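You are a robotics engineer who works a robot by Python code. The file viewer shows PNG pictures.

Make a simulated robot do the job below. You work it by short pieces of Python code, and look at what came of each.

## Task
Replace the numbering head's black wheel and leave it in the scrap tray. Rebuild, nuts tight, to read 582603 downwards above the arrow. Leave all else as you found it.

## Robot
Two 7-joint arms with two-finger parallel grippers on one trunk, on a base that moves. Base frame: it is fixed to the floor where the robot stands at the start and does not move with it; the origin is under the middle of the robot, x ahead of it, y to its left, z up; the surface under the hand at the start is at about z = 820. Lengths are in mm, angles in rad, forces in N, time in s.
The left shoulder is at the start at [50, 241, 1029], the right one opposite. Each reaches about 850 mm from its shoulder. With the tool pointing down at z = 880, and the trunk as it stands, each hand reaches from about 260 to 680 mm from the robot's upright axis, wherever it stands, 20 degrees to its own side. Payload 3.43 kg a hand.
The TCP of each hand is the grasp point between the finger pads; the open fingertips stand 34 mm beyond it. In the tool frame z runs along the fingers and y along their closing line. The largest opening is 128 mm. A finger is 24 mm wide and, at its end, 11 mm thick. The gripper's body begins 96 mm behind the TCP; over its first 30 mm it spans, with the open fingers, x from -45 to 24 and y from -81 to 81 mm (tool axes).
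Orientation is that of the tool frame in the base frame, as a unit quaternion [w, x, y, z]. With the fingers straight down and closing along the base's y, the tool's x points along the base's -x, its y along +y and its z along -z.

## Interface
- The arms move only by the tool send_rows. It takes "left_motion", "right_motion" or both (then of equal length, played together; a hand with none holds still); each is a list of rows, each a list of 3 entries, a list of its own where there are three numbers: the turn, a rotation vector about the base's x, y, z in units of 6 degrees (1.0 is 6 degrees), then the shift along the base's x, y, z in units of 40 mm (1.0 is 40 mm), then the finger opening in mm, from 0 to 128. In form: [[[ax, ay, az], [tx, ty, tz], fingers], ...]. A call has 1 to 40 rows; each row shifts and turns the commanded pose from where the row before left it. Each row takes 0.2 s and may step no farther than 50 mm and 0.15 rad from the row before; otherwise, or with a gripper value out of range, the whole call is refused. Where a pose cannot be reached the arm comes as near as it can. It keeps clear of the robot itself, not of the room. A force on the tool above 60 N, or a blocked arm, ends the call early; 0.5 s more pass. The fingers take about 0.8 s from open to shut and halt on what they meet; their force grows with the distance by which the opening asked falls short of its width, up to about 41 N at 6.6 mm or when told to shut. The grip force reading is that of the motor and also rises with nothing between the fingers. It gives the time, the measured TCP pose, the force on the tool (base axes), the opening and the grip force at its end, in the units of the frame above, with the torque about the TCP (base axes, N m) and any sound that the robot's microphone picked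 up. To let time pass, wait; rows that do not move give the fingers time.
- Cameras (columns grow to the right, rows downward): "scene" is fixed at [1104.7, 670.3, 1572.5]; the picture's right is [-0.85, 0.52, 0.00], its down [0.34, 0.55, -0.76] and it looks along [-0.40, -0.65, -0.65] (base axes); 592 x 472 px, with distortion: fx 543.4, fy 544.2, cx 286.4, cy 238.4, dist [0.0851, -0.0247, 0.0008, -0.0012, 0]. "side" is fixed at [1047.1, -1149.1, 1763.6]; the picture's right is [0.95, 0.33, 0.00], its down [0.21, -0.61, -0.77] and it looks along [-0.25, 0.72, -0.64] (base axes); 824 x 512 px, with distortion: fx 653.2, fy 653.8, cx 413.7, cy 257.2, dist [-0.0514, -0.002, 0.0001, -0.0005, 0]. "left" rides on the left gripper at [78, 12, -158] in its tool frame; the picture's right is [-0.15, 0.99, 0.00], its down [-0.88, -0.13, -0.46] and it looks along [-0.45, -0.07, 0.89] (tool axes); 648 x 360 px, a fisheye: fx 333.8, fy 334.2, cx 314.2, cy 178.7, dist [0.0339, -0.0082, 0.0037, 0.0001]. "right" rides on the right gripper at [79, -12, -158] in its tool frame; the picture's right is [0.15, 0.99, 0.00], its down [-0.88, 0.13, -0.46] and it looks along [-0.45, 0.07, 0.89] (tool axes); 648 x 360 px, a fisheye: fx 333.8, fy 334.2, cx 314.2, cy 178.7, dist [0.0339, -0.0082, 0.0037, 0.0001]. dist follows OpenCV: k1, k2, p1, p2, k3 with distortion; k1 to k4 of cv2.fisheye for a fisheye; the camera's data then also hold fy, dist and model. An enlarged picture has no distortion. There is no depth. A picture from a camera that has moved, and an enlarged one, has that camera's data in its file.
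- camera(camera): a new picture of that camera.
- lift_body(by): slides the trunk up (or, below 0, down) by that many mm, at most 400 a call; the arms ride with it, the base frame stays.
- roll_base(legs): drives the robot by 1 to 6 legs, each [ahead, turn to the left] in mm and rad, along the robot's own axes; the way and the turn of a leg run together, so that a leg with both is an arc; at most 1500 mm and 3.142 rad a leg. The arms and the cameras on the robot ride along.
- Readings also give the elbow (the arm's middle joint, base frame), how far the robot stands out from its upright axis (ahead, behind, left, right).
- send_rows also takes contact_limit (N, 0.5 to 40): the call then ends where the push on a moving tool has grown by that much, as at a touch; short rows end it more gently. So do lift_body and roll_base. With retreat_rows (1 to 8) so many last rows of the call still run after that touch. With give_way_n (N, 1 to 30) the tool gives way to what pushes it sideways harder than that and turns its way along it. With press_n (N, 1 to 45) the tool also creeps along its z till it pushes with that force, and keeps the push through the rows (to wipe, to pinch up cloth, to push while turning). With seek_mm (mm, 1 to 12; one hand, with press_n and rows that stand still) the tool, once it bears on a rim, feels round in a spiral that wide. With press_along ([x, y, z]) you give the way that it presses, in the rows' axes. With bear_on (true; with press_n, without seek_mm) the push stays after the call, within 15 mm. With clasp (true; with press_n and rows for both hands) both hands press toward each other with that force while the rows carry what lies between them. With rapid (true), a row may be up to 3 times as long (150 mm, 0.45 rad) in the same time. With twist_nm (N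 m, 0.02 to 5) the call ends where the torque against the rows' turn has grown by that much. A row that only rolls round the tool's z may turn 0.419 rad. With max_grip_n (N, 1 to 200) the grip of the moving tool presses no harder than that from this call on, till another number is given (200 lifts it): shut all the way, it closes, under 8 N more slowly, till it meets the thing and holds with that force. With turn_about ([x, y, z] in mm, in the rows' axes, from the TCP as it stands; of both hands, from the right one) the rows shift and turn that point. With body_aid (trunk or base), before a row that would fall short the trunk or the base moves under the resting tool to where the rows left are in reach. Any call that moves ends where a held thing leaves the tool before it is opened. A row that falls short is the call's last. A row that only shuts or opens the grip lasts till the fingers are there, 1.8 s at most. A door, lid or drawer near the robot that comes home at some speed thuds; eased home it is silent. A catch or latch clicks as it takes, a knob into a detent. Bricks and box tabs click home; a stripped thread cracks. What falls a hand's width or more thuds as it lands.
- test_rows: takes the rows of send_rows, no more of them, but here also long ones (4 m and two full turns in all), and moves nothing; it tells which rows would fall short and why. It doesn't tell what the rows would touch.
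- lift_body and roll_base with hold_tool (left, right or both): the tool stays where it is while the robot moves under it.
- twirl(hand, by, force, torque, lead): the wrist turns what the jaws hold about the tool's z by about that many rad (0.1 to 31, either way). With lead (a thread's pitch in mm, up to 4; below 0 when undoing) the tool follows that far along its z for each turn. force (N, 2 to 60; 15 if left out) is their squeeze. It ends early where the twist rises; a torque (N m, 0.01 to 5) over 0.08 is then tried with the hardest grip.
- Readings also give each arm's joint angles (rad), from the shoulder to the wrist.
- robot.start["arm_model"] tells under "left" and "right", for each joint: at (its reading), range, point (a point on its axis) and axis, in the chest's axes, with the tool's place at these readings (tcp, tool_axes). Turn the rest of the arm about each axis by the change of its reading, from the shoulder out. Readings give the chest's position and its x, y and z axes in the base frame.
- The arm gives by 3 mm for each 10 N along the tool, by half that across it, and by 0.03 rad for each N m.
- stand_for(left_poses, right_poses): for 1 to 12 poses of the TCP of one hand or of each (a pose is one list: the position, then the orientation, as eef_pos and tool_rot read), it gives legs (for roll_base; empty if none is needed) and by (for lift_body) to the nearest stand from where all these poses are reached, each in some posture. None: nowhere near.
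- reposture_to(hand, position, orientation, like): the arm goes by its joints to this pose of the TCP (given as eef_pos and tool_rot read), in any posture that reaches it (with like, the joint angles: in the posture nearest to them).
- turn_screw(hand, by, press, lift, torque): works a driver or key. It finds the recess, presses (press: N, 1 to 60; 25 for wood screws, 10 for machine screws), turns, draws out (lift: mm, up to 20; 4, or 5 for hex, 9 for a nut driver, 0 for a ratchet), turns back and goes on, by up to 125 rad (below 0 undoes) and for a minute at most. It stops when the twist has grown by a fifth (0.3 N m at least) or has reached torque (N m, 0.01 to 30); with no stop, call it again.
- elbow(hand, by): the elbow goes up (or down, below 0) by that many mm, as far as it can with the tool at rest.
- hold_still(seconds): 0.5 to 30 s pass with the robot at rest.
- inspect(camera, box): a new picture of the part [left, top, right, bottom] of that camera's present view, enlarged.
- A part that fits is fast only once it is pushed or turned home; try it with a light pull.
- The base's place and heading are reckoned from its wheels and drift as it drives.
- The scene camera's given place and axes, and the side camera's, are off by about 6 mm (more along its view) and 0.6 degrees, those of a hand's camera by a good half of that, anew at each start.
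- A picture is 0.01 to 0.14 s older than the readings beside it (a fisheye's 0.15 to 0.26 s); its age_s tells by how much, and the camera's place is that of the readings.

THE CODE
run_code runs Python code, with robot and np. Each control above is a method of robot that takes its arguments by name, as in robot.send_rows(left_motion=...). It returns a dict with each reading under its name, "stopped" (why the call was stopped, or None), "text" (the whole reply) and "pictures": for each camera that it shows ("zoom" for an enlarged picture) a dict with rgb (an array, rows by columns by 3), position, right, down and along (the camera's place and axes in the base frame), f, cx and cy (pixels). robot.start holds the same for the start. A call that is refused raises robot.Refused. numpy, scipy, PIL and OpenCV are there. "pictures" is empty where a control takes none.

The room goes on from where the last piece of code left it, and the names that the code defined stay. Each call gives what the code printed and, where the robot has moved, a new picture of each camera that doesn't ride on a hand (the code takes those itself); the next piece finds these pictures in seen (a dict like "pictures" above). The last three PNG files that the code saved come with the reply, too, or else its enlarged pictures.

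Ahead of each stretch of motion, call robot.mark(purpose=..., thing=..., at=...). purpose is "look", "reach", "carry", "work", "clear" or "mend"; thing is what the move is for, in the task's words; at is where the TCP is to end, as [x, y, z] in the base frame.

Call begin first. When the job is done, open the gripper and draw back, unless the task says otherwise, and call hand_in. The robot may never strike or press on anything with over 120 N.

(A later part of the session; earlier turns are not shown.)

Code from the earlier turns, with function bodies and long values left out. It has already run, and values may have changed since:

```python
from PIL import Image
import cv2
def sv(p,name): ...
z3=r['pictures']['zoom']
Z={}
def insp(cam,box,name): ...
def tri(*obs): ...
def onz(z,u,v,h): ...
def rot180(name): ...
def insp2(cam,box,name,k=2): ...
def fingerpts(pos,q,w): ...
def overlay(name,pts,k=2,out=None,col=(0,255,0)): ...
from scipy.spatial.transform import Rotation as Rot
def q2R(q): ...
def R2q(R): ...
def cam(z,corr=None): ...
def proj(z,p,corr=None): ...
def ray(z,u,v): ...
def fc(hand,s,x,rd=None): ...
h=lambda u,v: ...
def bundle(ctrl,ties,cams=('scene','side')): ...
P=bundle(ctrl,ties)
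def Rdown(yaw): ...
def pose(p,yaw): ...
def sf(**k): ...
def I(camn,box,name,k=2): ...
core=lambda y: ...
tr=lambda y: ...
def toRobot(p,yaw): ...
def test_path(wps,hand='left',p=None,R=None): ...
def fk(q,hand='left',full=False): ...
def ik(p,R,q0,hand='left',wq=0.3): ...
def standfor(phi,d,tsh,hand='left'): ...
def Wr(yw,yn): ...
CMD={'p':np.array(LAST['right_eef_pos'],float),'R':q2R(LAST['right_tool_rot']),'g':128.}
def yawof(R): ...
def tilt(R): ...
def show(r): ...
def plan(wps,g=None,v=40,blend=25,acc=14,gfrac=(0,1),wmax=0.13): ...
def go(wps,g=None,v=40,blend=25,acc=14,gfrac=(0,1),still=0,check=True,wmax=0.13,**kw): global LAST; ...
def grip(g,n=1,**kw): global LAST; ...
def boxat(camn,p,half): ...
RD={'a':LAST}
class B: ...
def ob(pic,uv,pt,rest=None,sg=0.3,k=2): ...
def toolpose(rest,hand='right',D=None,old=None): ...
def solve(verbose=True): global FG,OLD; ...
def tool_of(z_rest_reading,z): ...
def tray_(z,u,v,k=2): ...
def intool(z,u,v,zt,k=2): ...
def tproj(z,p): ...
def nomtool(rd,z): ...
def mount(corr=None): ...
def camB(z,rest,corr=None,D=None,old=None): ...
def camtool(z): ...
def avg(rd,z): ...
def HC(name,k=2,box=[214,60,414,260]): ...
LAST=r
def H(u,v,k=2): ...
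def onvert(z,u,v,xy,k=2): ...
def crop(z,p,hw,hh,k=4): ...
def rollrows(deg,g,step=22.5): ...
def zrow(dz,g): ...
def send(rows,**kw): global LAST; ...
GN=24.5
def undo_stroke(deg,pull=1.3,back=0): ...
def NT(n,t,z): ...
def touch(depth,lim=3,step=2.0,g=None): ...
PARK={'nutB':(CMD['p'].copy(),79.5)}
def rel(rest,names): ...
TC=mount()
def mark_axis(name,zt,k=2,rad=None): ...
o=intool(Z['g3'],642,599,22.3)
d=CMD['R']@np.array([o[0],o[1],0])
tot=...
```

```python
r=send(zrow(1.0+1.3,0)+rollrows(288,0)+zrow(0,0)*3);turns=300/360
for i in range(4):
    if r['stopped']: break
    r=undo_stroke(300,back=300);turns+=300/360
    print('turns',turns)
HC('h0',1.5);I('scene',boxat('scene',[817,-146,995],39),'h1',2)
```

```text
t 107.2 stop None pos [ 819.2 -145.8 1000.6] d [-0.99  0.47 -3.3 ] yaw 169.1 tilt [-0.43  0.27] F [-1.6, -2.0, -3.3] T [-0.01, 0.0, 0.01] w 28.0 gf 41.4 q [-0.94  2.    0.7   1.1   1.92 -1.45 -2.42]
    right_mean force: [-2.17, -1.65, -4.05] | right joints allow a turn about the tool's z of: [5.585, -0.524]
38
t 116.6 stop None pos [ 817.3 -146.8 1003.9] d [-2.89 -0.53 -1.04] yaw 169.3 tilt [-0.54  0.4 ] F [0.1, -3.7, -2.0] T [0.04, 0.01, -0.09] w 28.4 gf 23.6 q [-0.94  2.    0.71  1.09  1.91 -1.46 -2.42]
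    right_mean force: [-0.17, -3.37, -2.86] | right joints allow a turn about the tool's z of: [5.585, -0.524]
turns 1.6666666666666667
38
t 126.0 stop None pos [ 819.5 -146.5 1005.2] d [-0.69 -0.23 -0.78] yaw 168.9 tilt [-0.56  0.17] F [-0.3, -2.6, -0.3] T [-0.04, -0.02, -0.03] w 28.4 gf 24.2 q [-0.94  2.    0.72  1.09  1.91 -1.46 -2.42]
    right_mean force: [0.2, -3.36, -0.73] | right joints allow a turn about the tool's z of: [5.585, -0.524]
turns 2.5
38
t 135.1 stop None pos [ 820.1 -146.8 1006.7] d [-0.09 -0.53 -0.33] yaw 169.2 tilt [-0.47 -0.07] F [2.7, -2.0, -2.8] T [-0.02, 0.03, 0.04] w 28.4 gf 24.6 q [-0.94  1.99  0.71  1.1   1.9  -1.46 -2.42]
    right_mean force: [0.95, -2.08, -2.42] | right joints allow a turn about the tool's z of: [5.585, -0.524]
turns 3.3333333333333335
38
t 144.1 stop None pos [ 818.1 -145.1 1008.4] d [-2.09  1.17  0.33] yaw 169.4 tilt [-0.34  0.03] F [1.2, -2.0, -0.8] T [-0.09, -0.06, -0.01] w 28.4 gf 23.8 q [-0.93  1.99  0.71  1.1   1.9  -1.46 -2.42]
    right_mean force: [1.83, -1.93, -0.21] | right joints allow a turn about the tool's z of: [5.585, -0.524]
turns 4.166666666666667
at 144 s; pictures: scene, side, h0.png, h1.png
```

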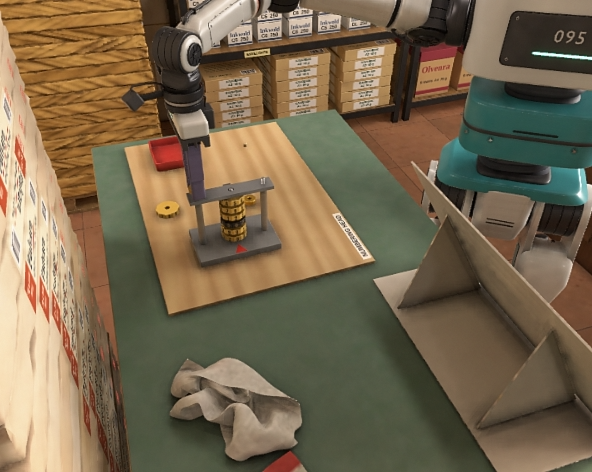

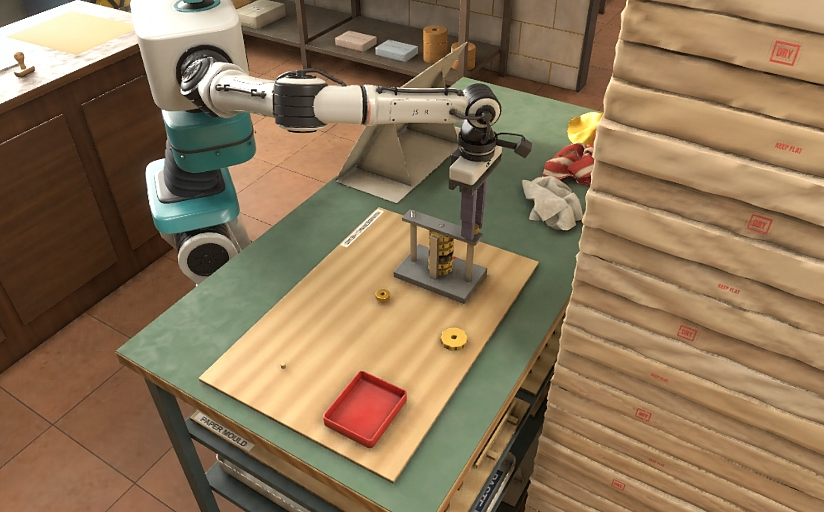

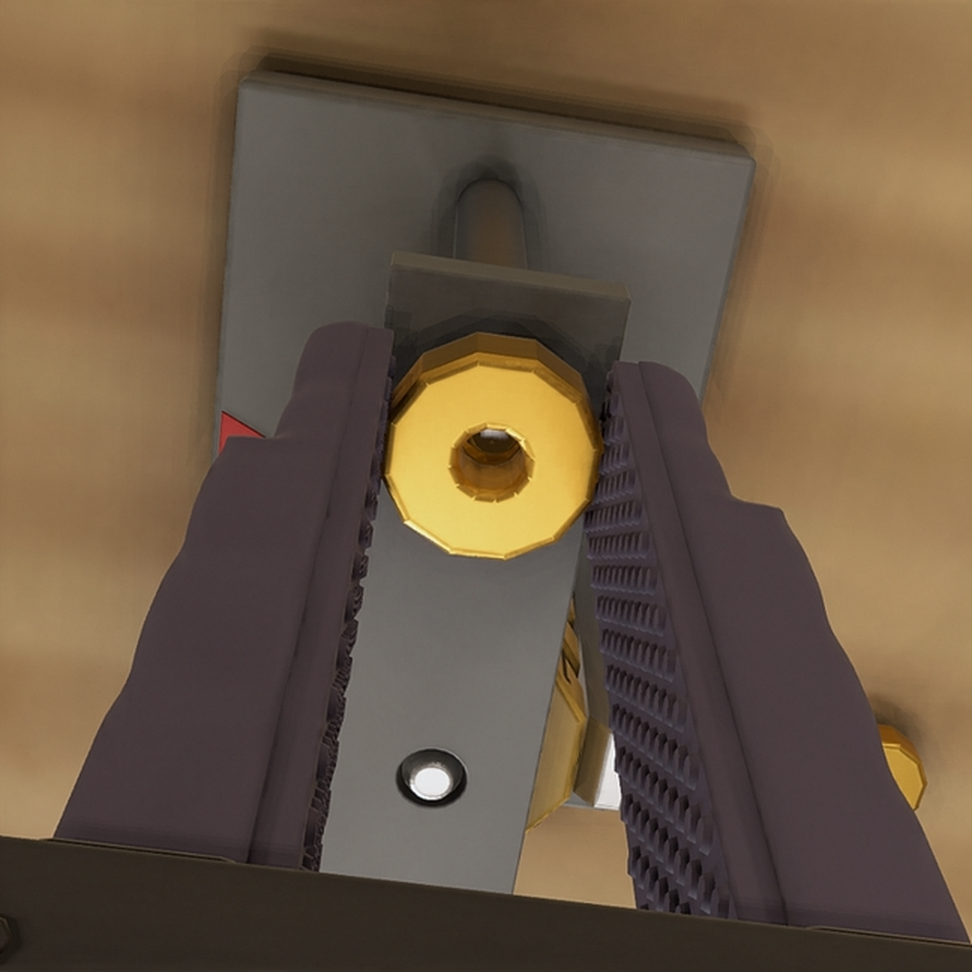

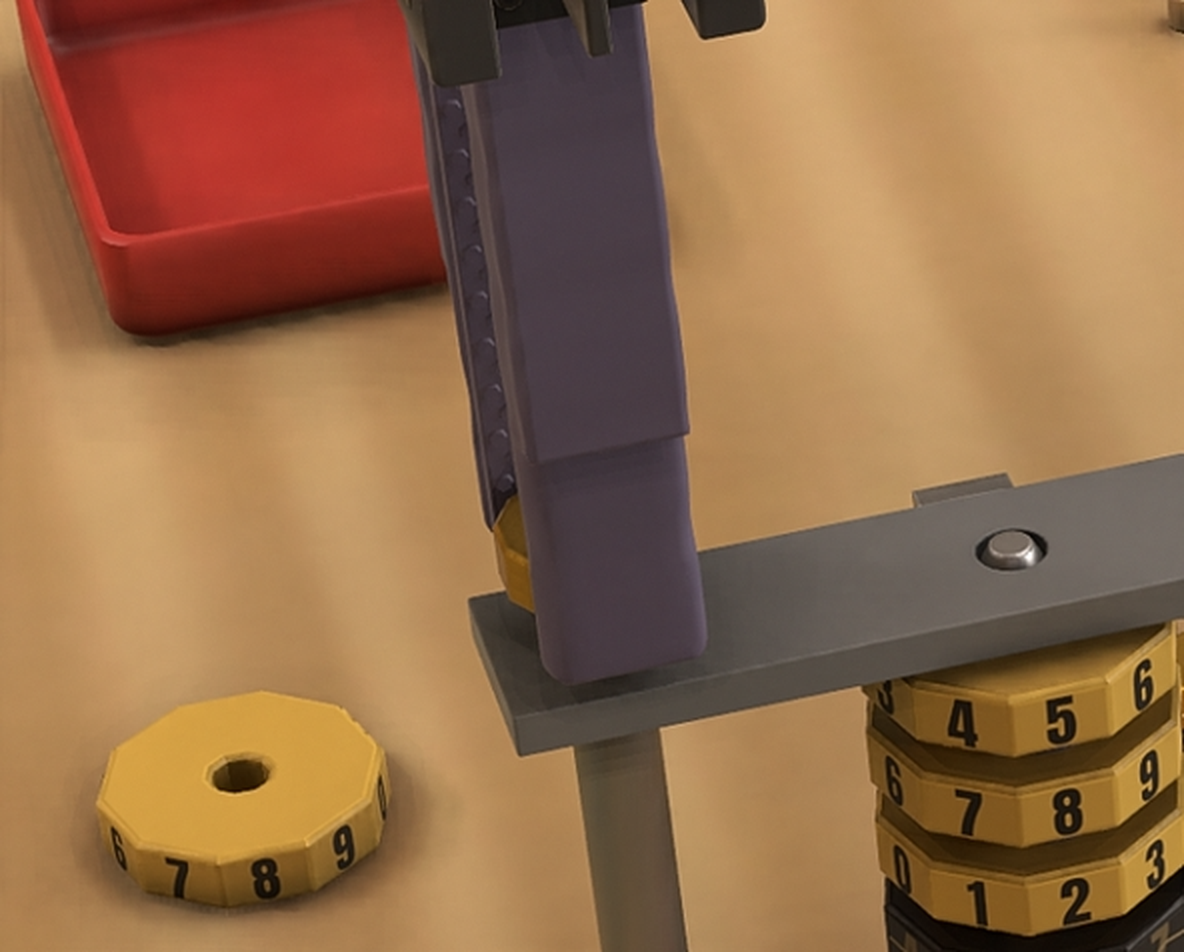

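```python
pA_cmd=CMD['p'].copy();print(pA_cmd)
PA=NT(452,-100,869)
robot.mark(purpose="carry",thing="far nut",at=[float(a) for a in PA])
r=send(zrow(1.5,GN)*2+zrow(3,GN)*4,contact_limit=8)
if not r['stopped']:
    r=go([(CMD['p']+[0,0,10],None),(NT(460,-100,1020),124),(NT(452,-100,875),79.2)],blend=[8,80],wmax=0.145)
    r=touch(12);PARK['nutA']=(CMD['p'].copy(),79.2)
HC('i0',1.5);I('side',boxat('side',NT(452,-100,850),42),'i2',1.5)
```

```text
[ 820.19 -146.27 1008.07]
t 146.2 stop None pos [ 818.3 -146.1 1023.3] d [-1.89  0.17  0.23] yaw 169.2 tilt [-0.22  0.14] F [-0.1, -0.1, -0.1] T [0.02, 0.01, -0.01] w 28.4 gf 24.4 q [-0.91  2.    0.72  1.08  1.91 -1.49 -2.43]
    right joints allow a turn about the tool's z of: [5.585, -0.524]
t 149.5 stop None pos [ 739.4 -258.3  874. ] d [-3.14 -0.61 -1.  ] yaw 79.0 tilt [0.21 0.47] F [-0.4, -0.1, -0.5] T [-0.04, 0.01, -0.03] w 28.4 gf 24.0 q [-0.57  1.41  0.44  1.44  1.46 -1.43 -0.86]
    right joints allow a turn about the tool's z of: [3.84, -2.094]
t 151.3 stop stopped in row 6 (right hand): the force on the tool changed by as much as was asked; the commanded pose now lies on the row's line, as far along as the tool got pos [ 740.2 -258.4  865.7] d [-2.34 -0.71 -9.3 ] yaw 79.1 tilt [0.28 0.38] F [-0.2, 0.8, -0.4] T [0.0, 0.04, 0.0] w 28.4 gf 24.2 q [-0.56  1.41  0.41  1.43  1.47 -1.4  -0.87]
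    right joints allow a turn about the tool's z of: [3.84, -2.094] | stopped in row 6 (right hand): the force on the tool changed by as much as was asked; the commanded pose now lies on the row's line, as far along as the tool got
at 151 s; pictures: scene, side, i0.png, i2.png
```

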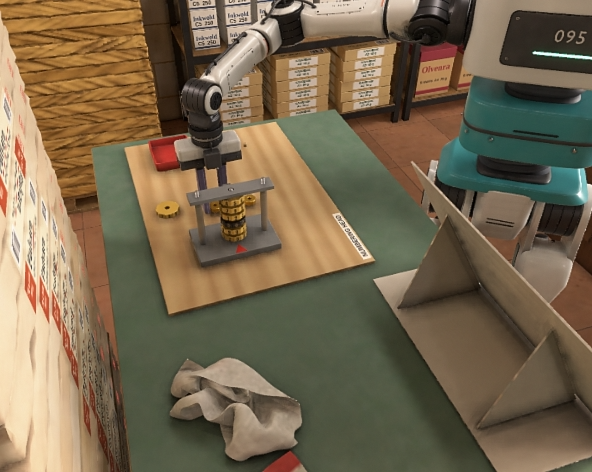

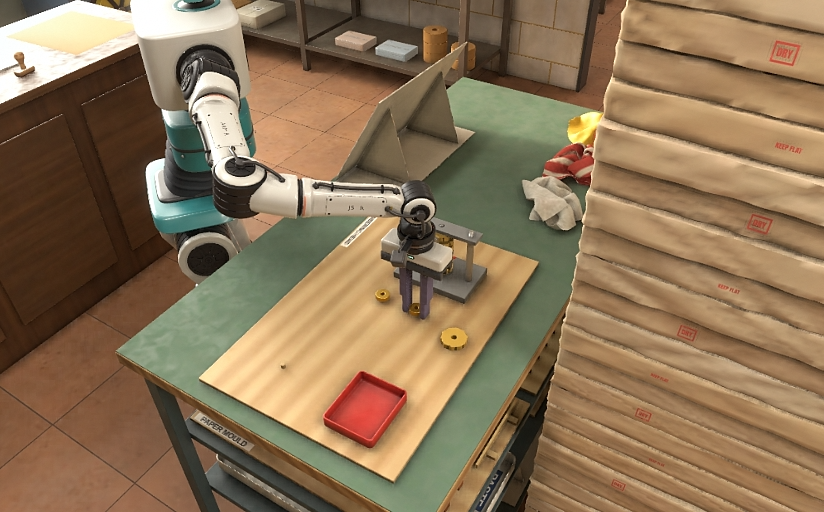

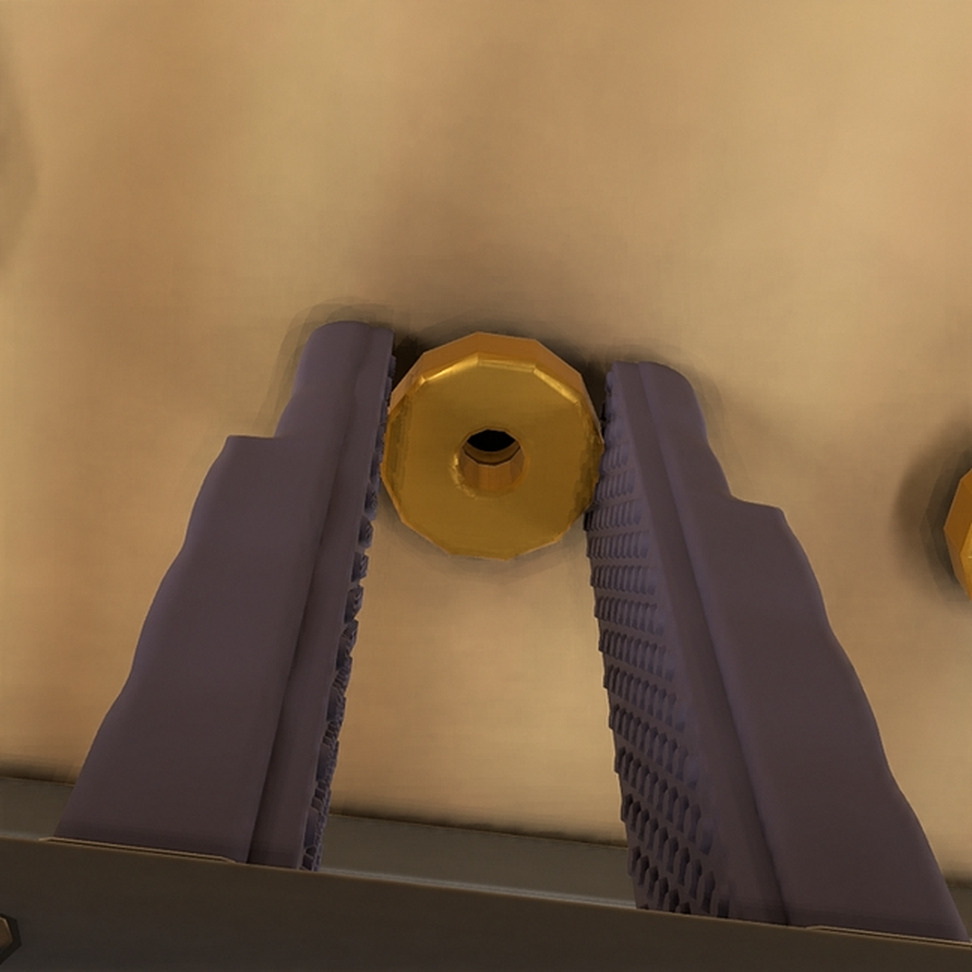

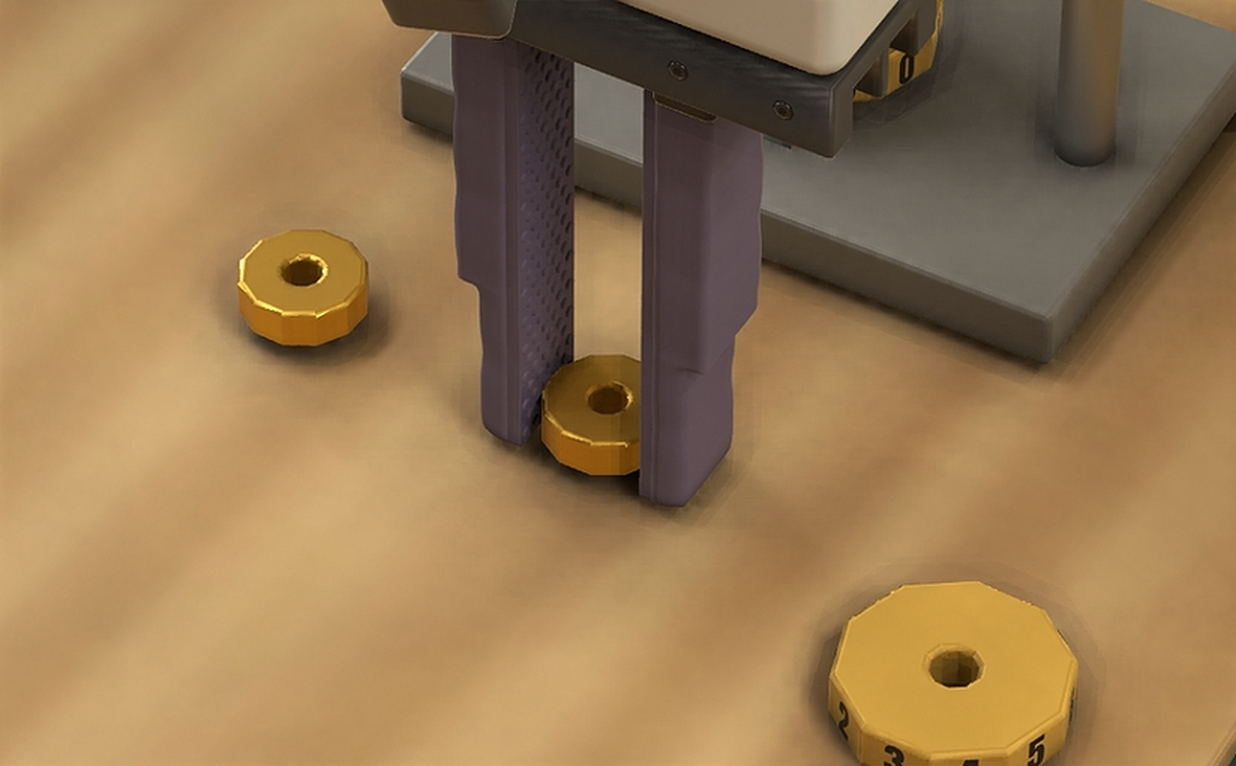

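```python
TH=np.degrees(np.arctan2(*(P['nutA']-P['nutB'])[[1,0]]));RH=Rot.from_euler('z',TH,degrees=True).as_matrix();OH=np.array([*((P['nutA']+P['nutB'])/2)[:2],0])
loc=lambda p:RH.T@(np.asarray(p)-OH);wor=lambda p:np.asarray(p,float)@RH.T+OH
print(TH,OH,LAST['right_elbow'])
for n in P: print(n,loc(P[n]))
f1,f2=Z['f1'],Z['f2']
print('keeper',loc(tri((f1,*H(915,492)),(f2,*H(400,707)))[0]),loc(tri((f1,*H(1010,475)),(f2,*H(315,676)))[0]))
print('bridge bottom',loc(onvert(f1,522,755,P['br++'][:2])))
# spare wheel outline
z3['cam']='side'
V=np.array([onz(z3,u,v,841) for u,v in((287,237),(315,290),(381,316),(455,311),(508,276),(518,221),(487,175),(424,149),(355,153),(302,185))])
c=V.mean(0);print(c,np.linalg.norm(V-c,axis=1),np.degrees(np.arctan2(*(V-c)[:,[1,0]].T)))
print('spare bottom',onvert(z3,381,346,V[2][:2],1))
def wire(name,polys,k=2,out=None):
    z=Z[name];im=cv2.resize(z['rgb'],None,fx=k,fy=k,interpolation=cv2.INTER_CUBIC).copy()
    for pl in polys:
        c=(proj(z,pl)+.5)*k-.5;cv2.polylines(im,[(c*16).astype(np.int32)],False,(0,255,0),1,cv2.LINE_AA,4)
    Image.fromarray(im).save((out or name)+'.png')
def dec(R,zz,a0=0,a1=360): 
    a=np.radians(np.arange(a0,a1+1,36));return wor(np.stack([R*np.cos(a),R*np.sin(a),0*a+zz],1))
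s5=Z['s5'];RW=24.3
v=wor([RW*np.cos(np.radians(72)),RW*np.sin(np.radians(72)),0])
print([round(onvert(s5,u,vv,v[:2])[2],1) for u,vv in((538,272),(540,334),(545,368),(547,427),(551,461),(553,519),(557,550),(559,607),(565,644),(567,696),(572,729),(574,782))])
print([onvert(s5,u,vv,v[:2])[:2]-v[:2] for u,vv in((538,272),(553,519),(574,782))])
```

```text
-10.948985035183204 [ 752.79 -134.15    0.  ] [474.5, -383.1, 1159.0]
nutA [ 65.74  -0.   979.75]
nutB [-65.74  -0.   979.93]
pin [  0.04  -0.02 965.6 ]
br++ [ 83.53  16.29 964.44]
br+- [ 83.6  -16.92 964.14]
br-+ [-83.14  16.99 964.1 ]
b++ [ 84.58  53.8  845.9 ]
b-+ [-83.95  54.25 845.47]
b+- [ 84.71 -54.81 845.22]
spare [ 111.97 -154.01  841.07]
tray-+ [  10.63 -321.68  853.98]
tray++ [ 104.57 -321.66  854.43]
tray+- [ 104.43 -435.79  854.06]
tray-- [   9.67 -434.5   853.34]
br-- [-83.31 -16.51 963.83]
studB [-65.76  -0.15 976.72]
keeper [  7.94 -33.8  955.86] [ -8.01 -33.38 955.75]
bridge bottom [ 83.59  16.29 957.17]
[ 833.67 -307.31  841.  ] [26.25 27.18 26.41 26.37 26.6  26.16 26.22 26.02 26.05 26.38] [-156.99 -119.88  -84.48  -48.01  -12.43   25.2    59.69   95.68  131.13
  166.51]
spare bottom [ 836.53 -333.52  831.2 ]
[np.float64(953.3), np.float64(941.6), np.float64(935.1), np.float64(923.8), np.float64(917.2), np.float64(905.8), np.float64(899.6), np.float64(888.2), np.float64(880.7), np.float64(870.0), np.float64(863.1), np.float64(852.1)]
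[array([-0.39,  0.17]), array([ 0.5 , -0.22]), array([ 0.77, -0.34])]
at 151 s; pictures: none, as the robot has not moved
```

```python
RW=26.3
v=wor([RW*np.cos(np.radians(72)),RW*np.sin(np.radians(72)),0])
print([round(float(onvert(s5,u,vv,v[:2])[2]),1) for u,vv in((538,272),(540,334),(545,368),(547,427),(551,461),(553,519),(557,550),(559,607),(565,644),(567,696),(572,729),(574,782))])
robot.mark(purpose="clear",thing="far nut",at=[742,-258,930])
r=send(zrow(0,44))
robot.mark(purpose="reach",thing="bridge",at=[752.8,-134.1,992.5])
r=go([(NT(452,-100,950),72),(NT(450,-85,1045),30),([755,-134.5,1050],TH),([755,-134.5,1018],TH)],g=46,blend=[30,45,30],wmax=0.145)
print(r['right_elbow'])
RD['j']=avg(LAST,HC('j3'))
I('scene',boxat('scene',[753,-134,980],39),'j1',2);I('side',boxat('side',[753,-134,980],42),'j2',2)
```

```text
[954.7, 943.1, 936.6, 925.3, 918.7, 907.4, 901.2, 889.8, 882.3, 871.7, 864.8, 853.8]
t 151.8 stop None pos [ 740.3 -258.5  865.7] d [-2.24 -0.81  0.5 ] yaw 79.1 tilt [0.28 0.38] F [0.8, 0.7, 0.5] T [-0.01, -0.05, -0.02] w 44.4 gf 0.0 q [-0.56  1.41  0.41  1.43  1.47 -1.4  -0.87]
    right_mean force: [0.38, -0.1, -0.06] | right joints allow a turn about the tool's z of: [3.84, -2.094]
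t 155.3 stop None pos [ 754.7 -134.6 1019.3] d [-0.3 -0.1  1.3] yaw -11.1 tilt [ 0.43 -0.27] F [-0.9, -0.5, 0.2] T [0.0, 0.01, -0.01] w 46.5 gf 0.2 q [-0.67  1.81  0.65  1.48  1.76 -1.54  0.97]
    right joints allow a turn about the tool's z of: [2.094, -3.84]
[524.9, -331.1, 1256.6]
at 155 s; pictures: scene, side, j3.png, j1.png, j2.png
```

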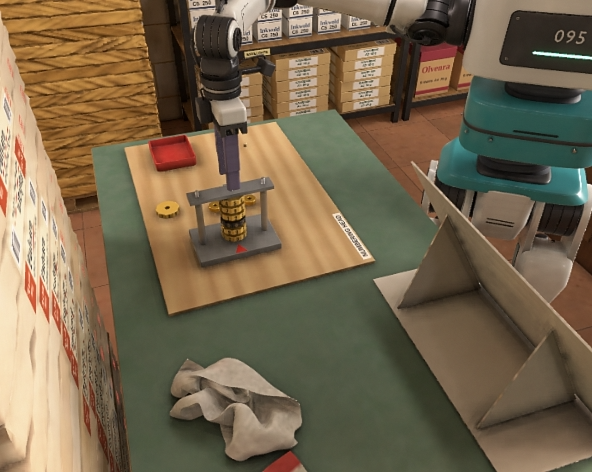

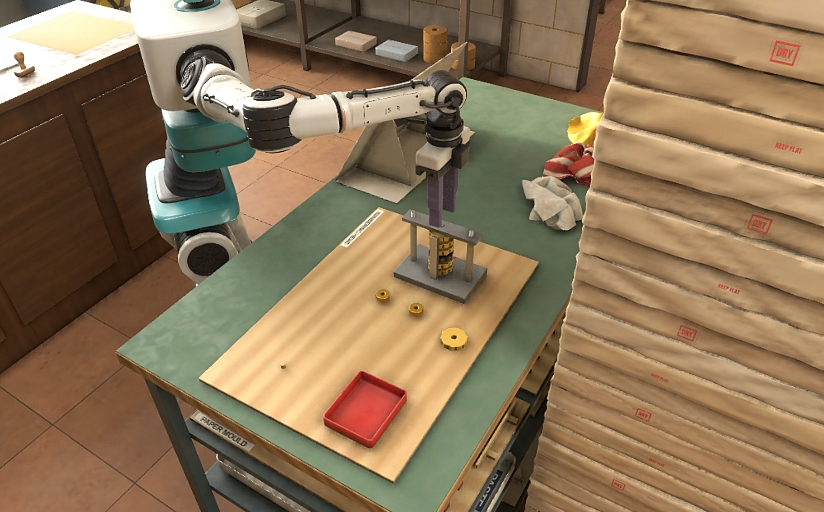

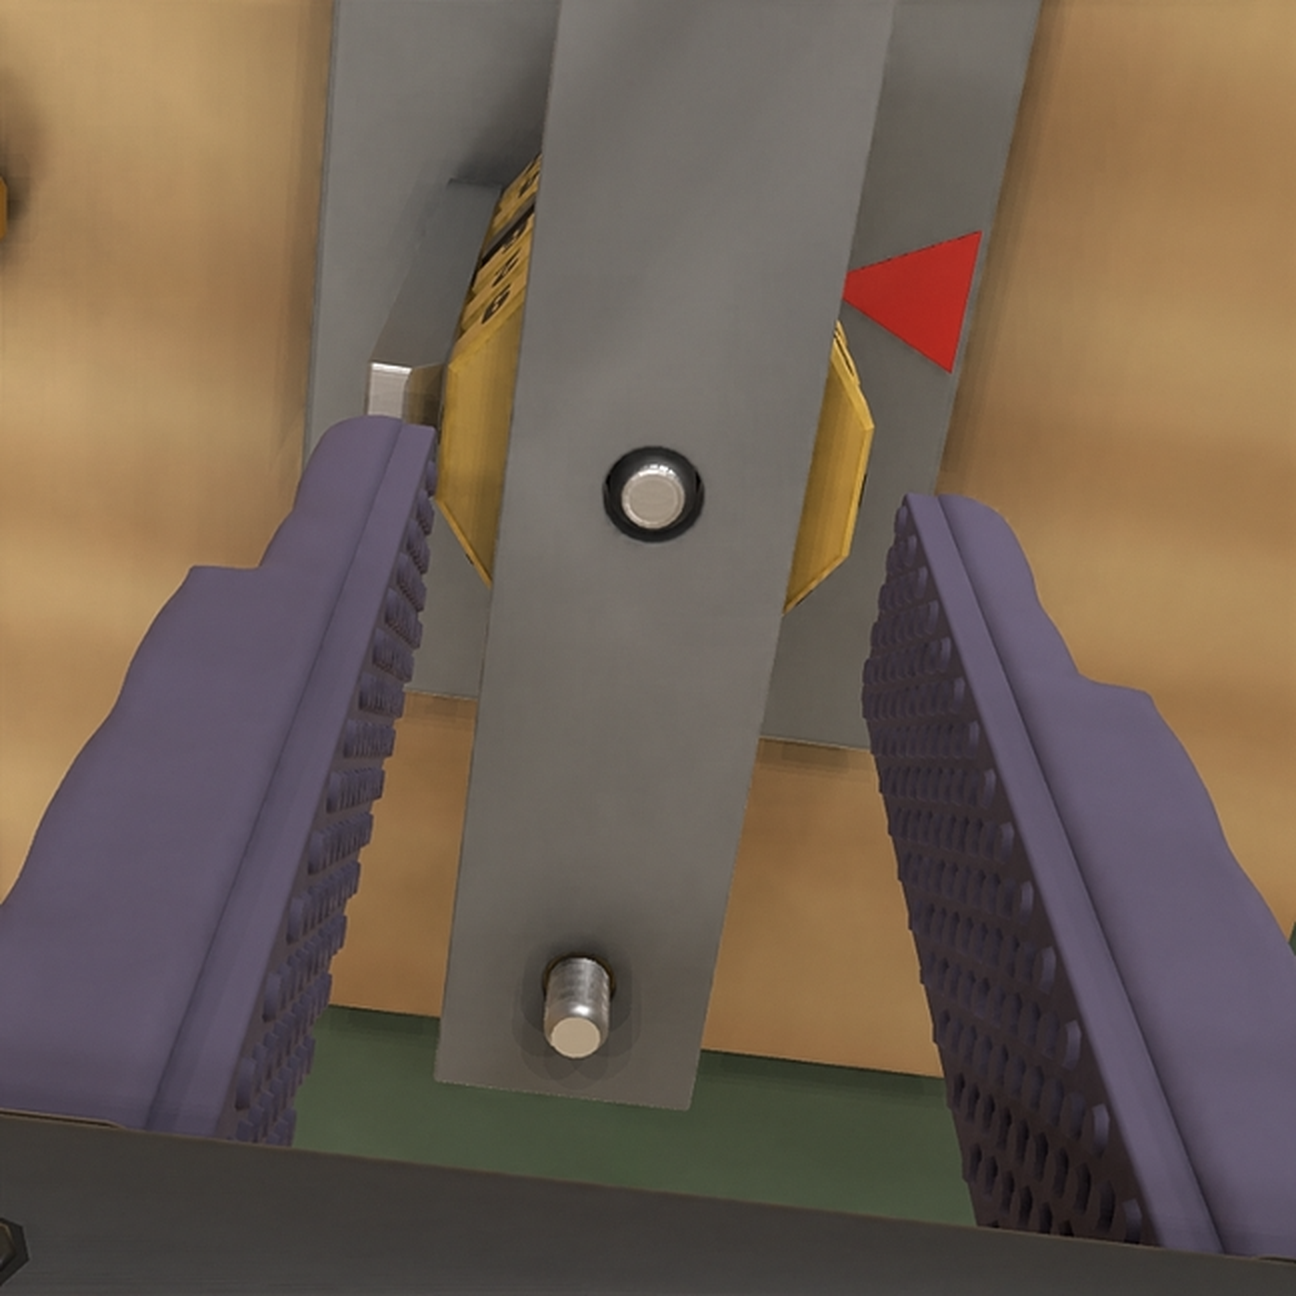

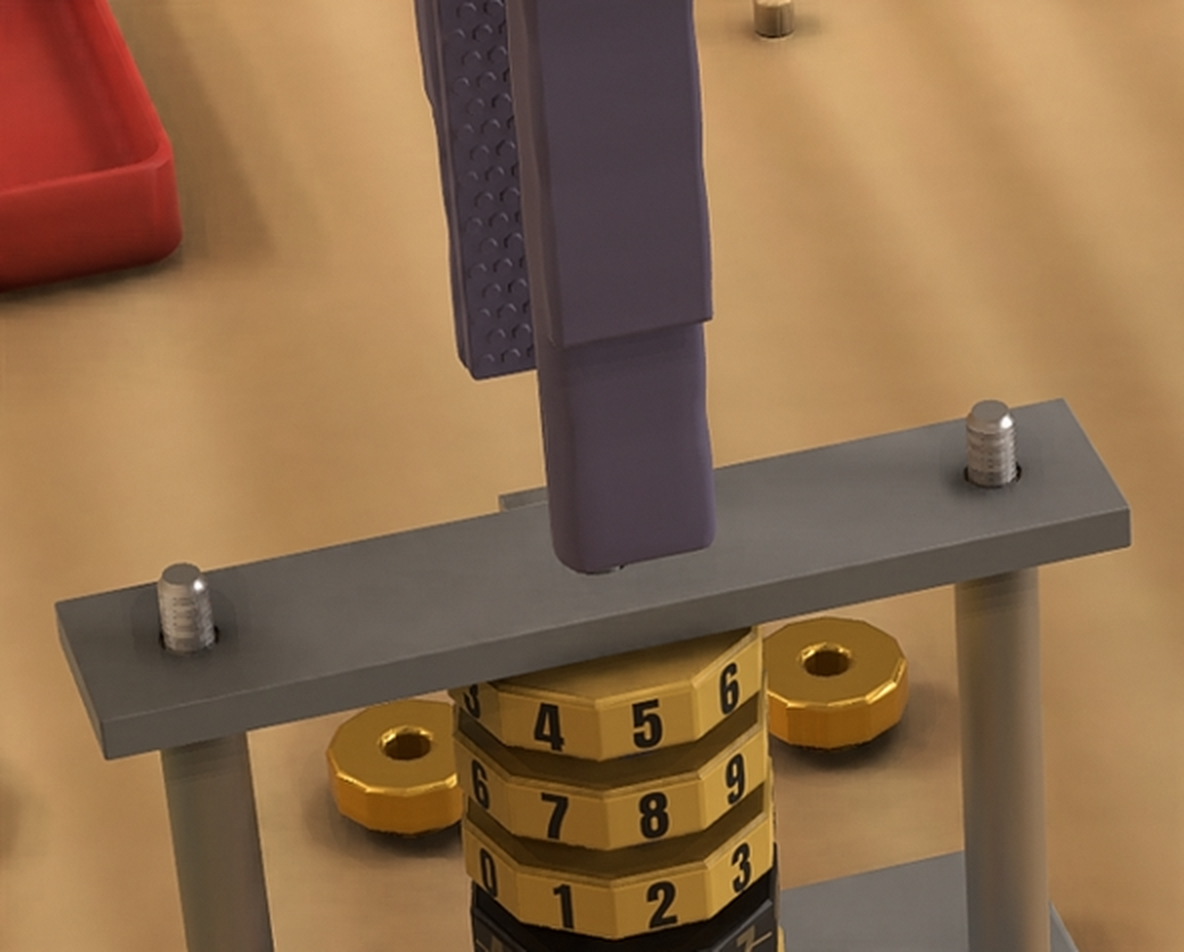

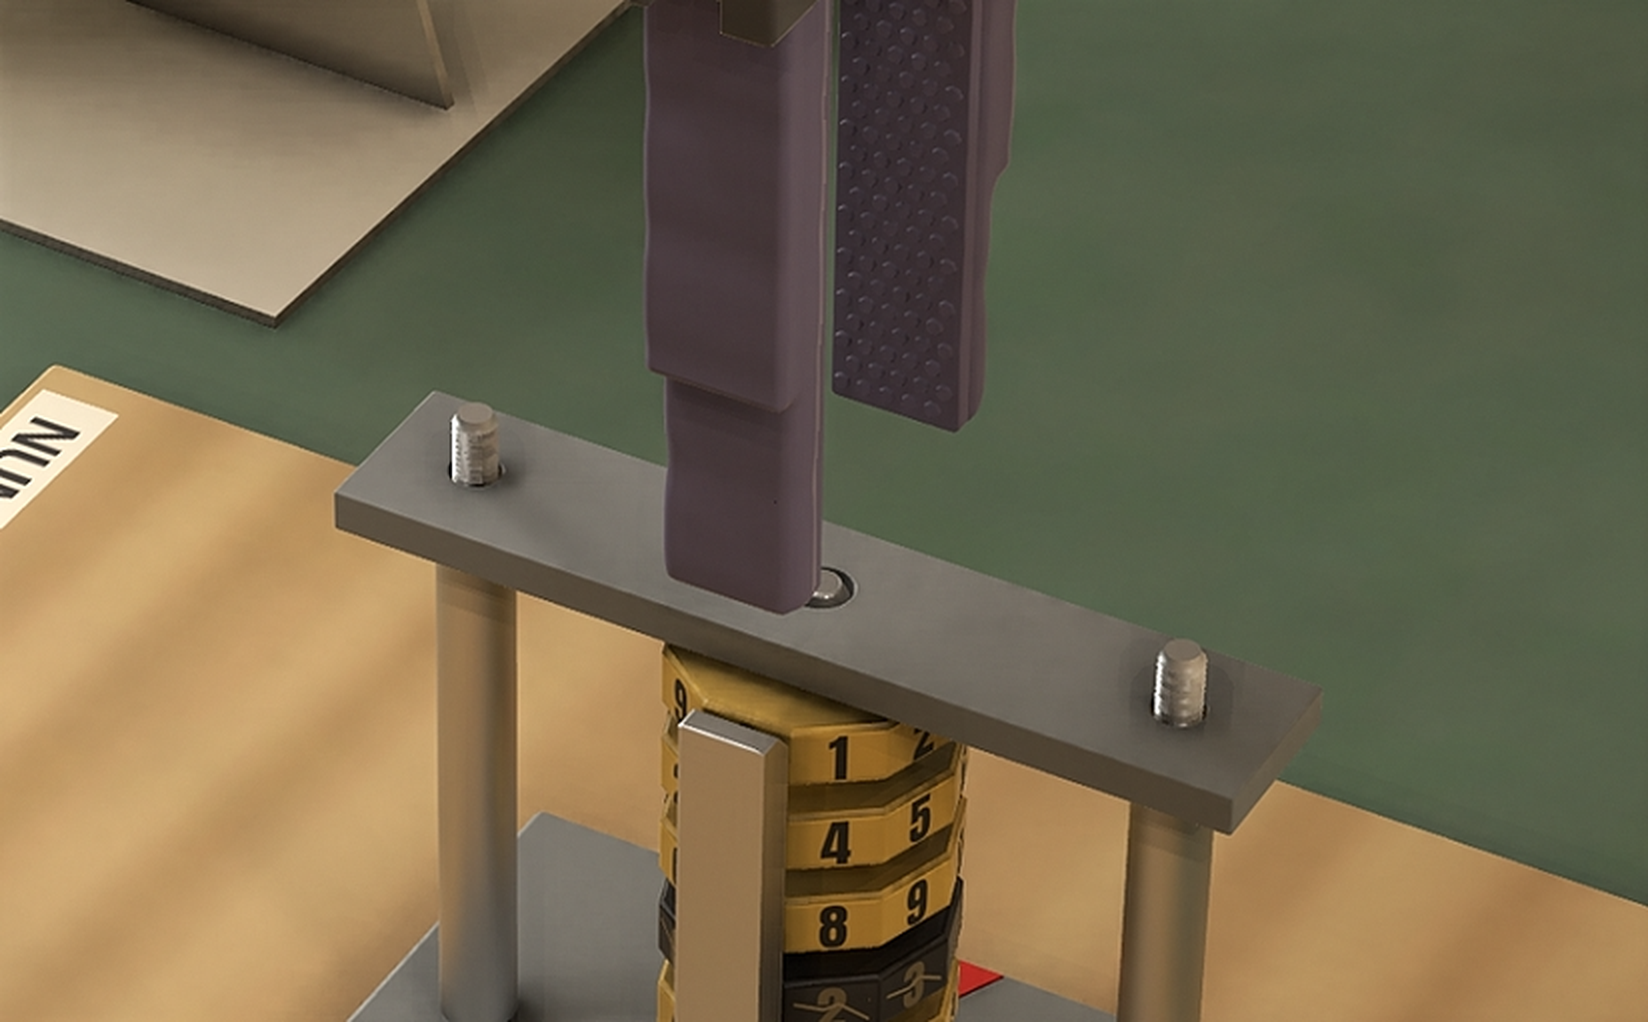

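```python
for pic,uv,f_ in (('j1',(476,380),(-1,-1)),('j2',(834,389),(1,1)),('j2',(957,432),(1,-1)),('j3',(434,428),(-1,1)),('j3',(906,494),(1,1)),('j3',(863,688),(1,-1))):
    ob(pic,uv,('f','right')+f_,'j',0.25)
P['studA']=np.array([817.3,-146.6,976.8])
for pic,uv,n in (('j3',(652,497),'pin'),('j1',(181,574),'studA'),('j2',(1183,650),'studA'),('j3',(575,1037),'studA'),('j1',(988,411),'studB'),('j2',(476,413),'studB')):
    ob(pic,uv,n,'j',0.3)
solve()
p2,R2=rel('j',['pin','studA','studB']);TC=mount()
print('bridge edges in tool',[intool(Z['j3'],u,v,p2[2]-964.2) for u,v in((561,0),(436,1080),(893,0),(690,1109))])
d=P['pin']-p2;d[2]=957.9+34-p2[2];print(d)
```

```text
cost 46.51790899326954 n 114
scene [-1.11 -1.12  1.38] [ 0.04 -0.53 -0.14]
side [-3.   -0.31  7.8 ] [0.03 0.01 0.23]
right [-0.83  5.55 -2.  ] [-0.02  0.08  0.15]
FG [11.27 34.06  0.88] OLD [-1.57  1.07] -0.10790593395998725
0 [-0.08  0.06 -0.  ] [-0.03 -0.    0.02]
a [ 0.22  0.21 -0.11] [-0.13  0.03 -0.01]
b [ 0.48 -0.52  0.21] [-0.01  0.   -0.02]
f [0.01 0.68 0.11] [-0.07 -0.04  0.06]
j [-0.55 -0.38 -0.2 ] [-0.    0.05  0.01]
  res ('scene', 'tray-+', None, array([-0.72,  0.48]))
  res ('side', 'tray-+', None, array([-0.75, -0.45]))
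  res ('side', ('f', 'right', 1, 1), '0', array([ 0.85, -0.39]))
  res ('side', ('f', 'left', 1, 1), '0', array([ 0.88, -0.04]))
  res ('right', ('f', 'right', -1, -1), '0', array([-0.08, -0.87]))
  res ('right', ('f', 'right', 1, -1), '0', array([-0.72, -0.35]))
true tool [ 753.41 -134.13 1019.47] yaw -11.1 [ 0.32 -0.25] cmd [ 755.  -134.5 1018. ]
pin [ 753.04 -134.05  965.7 ] in tool [ 0.56 -0.33 53.77] minus tool [ -0.37   0.09 -53.77]
studA [ 817.82 -146.78  976.85] in tool [-65.5   -0.28  42.83] minus tool [ 64.41 -12.64 -42.62]
studB [ 688.52 -121.62  976.69] in tool [66.23 -0.48 42.56] minus tool [-64.9   12.51 -42.78]
bridge edges in tool [array([ 50.67, -16.99,  55.27]), array([-83.48, -16.7 ,  55.27]), array([55.49, 16.22, 55.27]), array([-83.38,  16.94,  55.27])]
[ -0.37   0.09 -27.57]
at 155 s; pictures: none, as the robot has not moved
```

```python
def approach(d,g=None,yaw=None,lim=4,v=5):
    rows,p,R,g=plan([(CMD['p']+np.array(d,float),yaw)],g,v=v,acc=2.5)
    p0=CMD['p'].copy();r=send(rows,contact_limit=lim)
    if r['stopped']:
        zz=r['right_eef_pos'][2];f_=np.clip((zz-p0[2])/(p[2]-p0[2]),0,1);CMD.update(p=p0+f_*(p-p0),R=R,g=g)
    return r
r=approach([-0.37,0.09,-27.2],g=42)
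RD['k']=avg(LAST,HC('k3'))
I('scene',boxat('scene',[753,-134,980],39),'k1',2);I('side',boxat('side',[753,-134,980],42),'k2',2)
```

```text
t 156.9 stop None pos [ 751.4 -134.   991.2] d [-3.23  0.41  0.4 ] yaw -11.1 tilt [ 0.42 -0.39] F [0.1, 0.3, -0.1] T [-0.01, -0.03, 0.0] w 42.4 gf 0.0 q [-0.72  1.8   0.62  1.5   1.75 -1.46  0.98]
    right joints allow a turn about the tool's z of: [1.92, -3.84]
at 157 s; pictures: scene, side, k3.png, k1.png, k2.png
```

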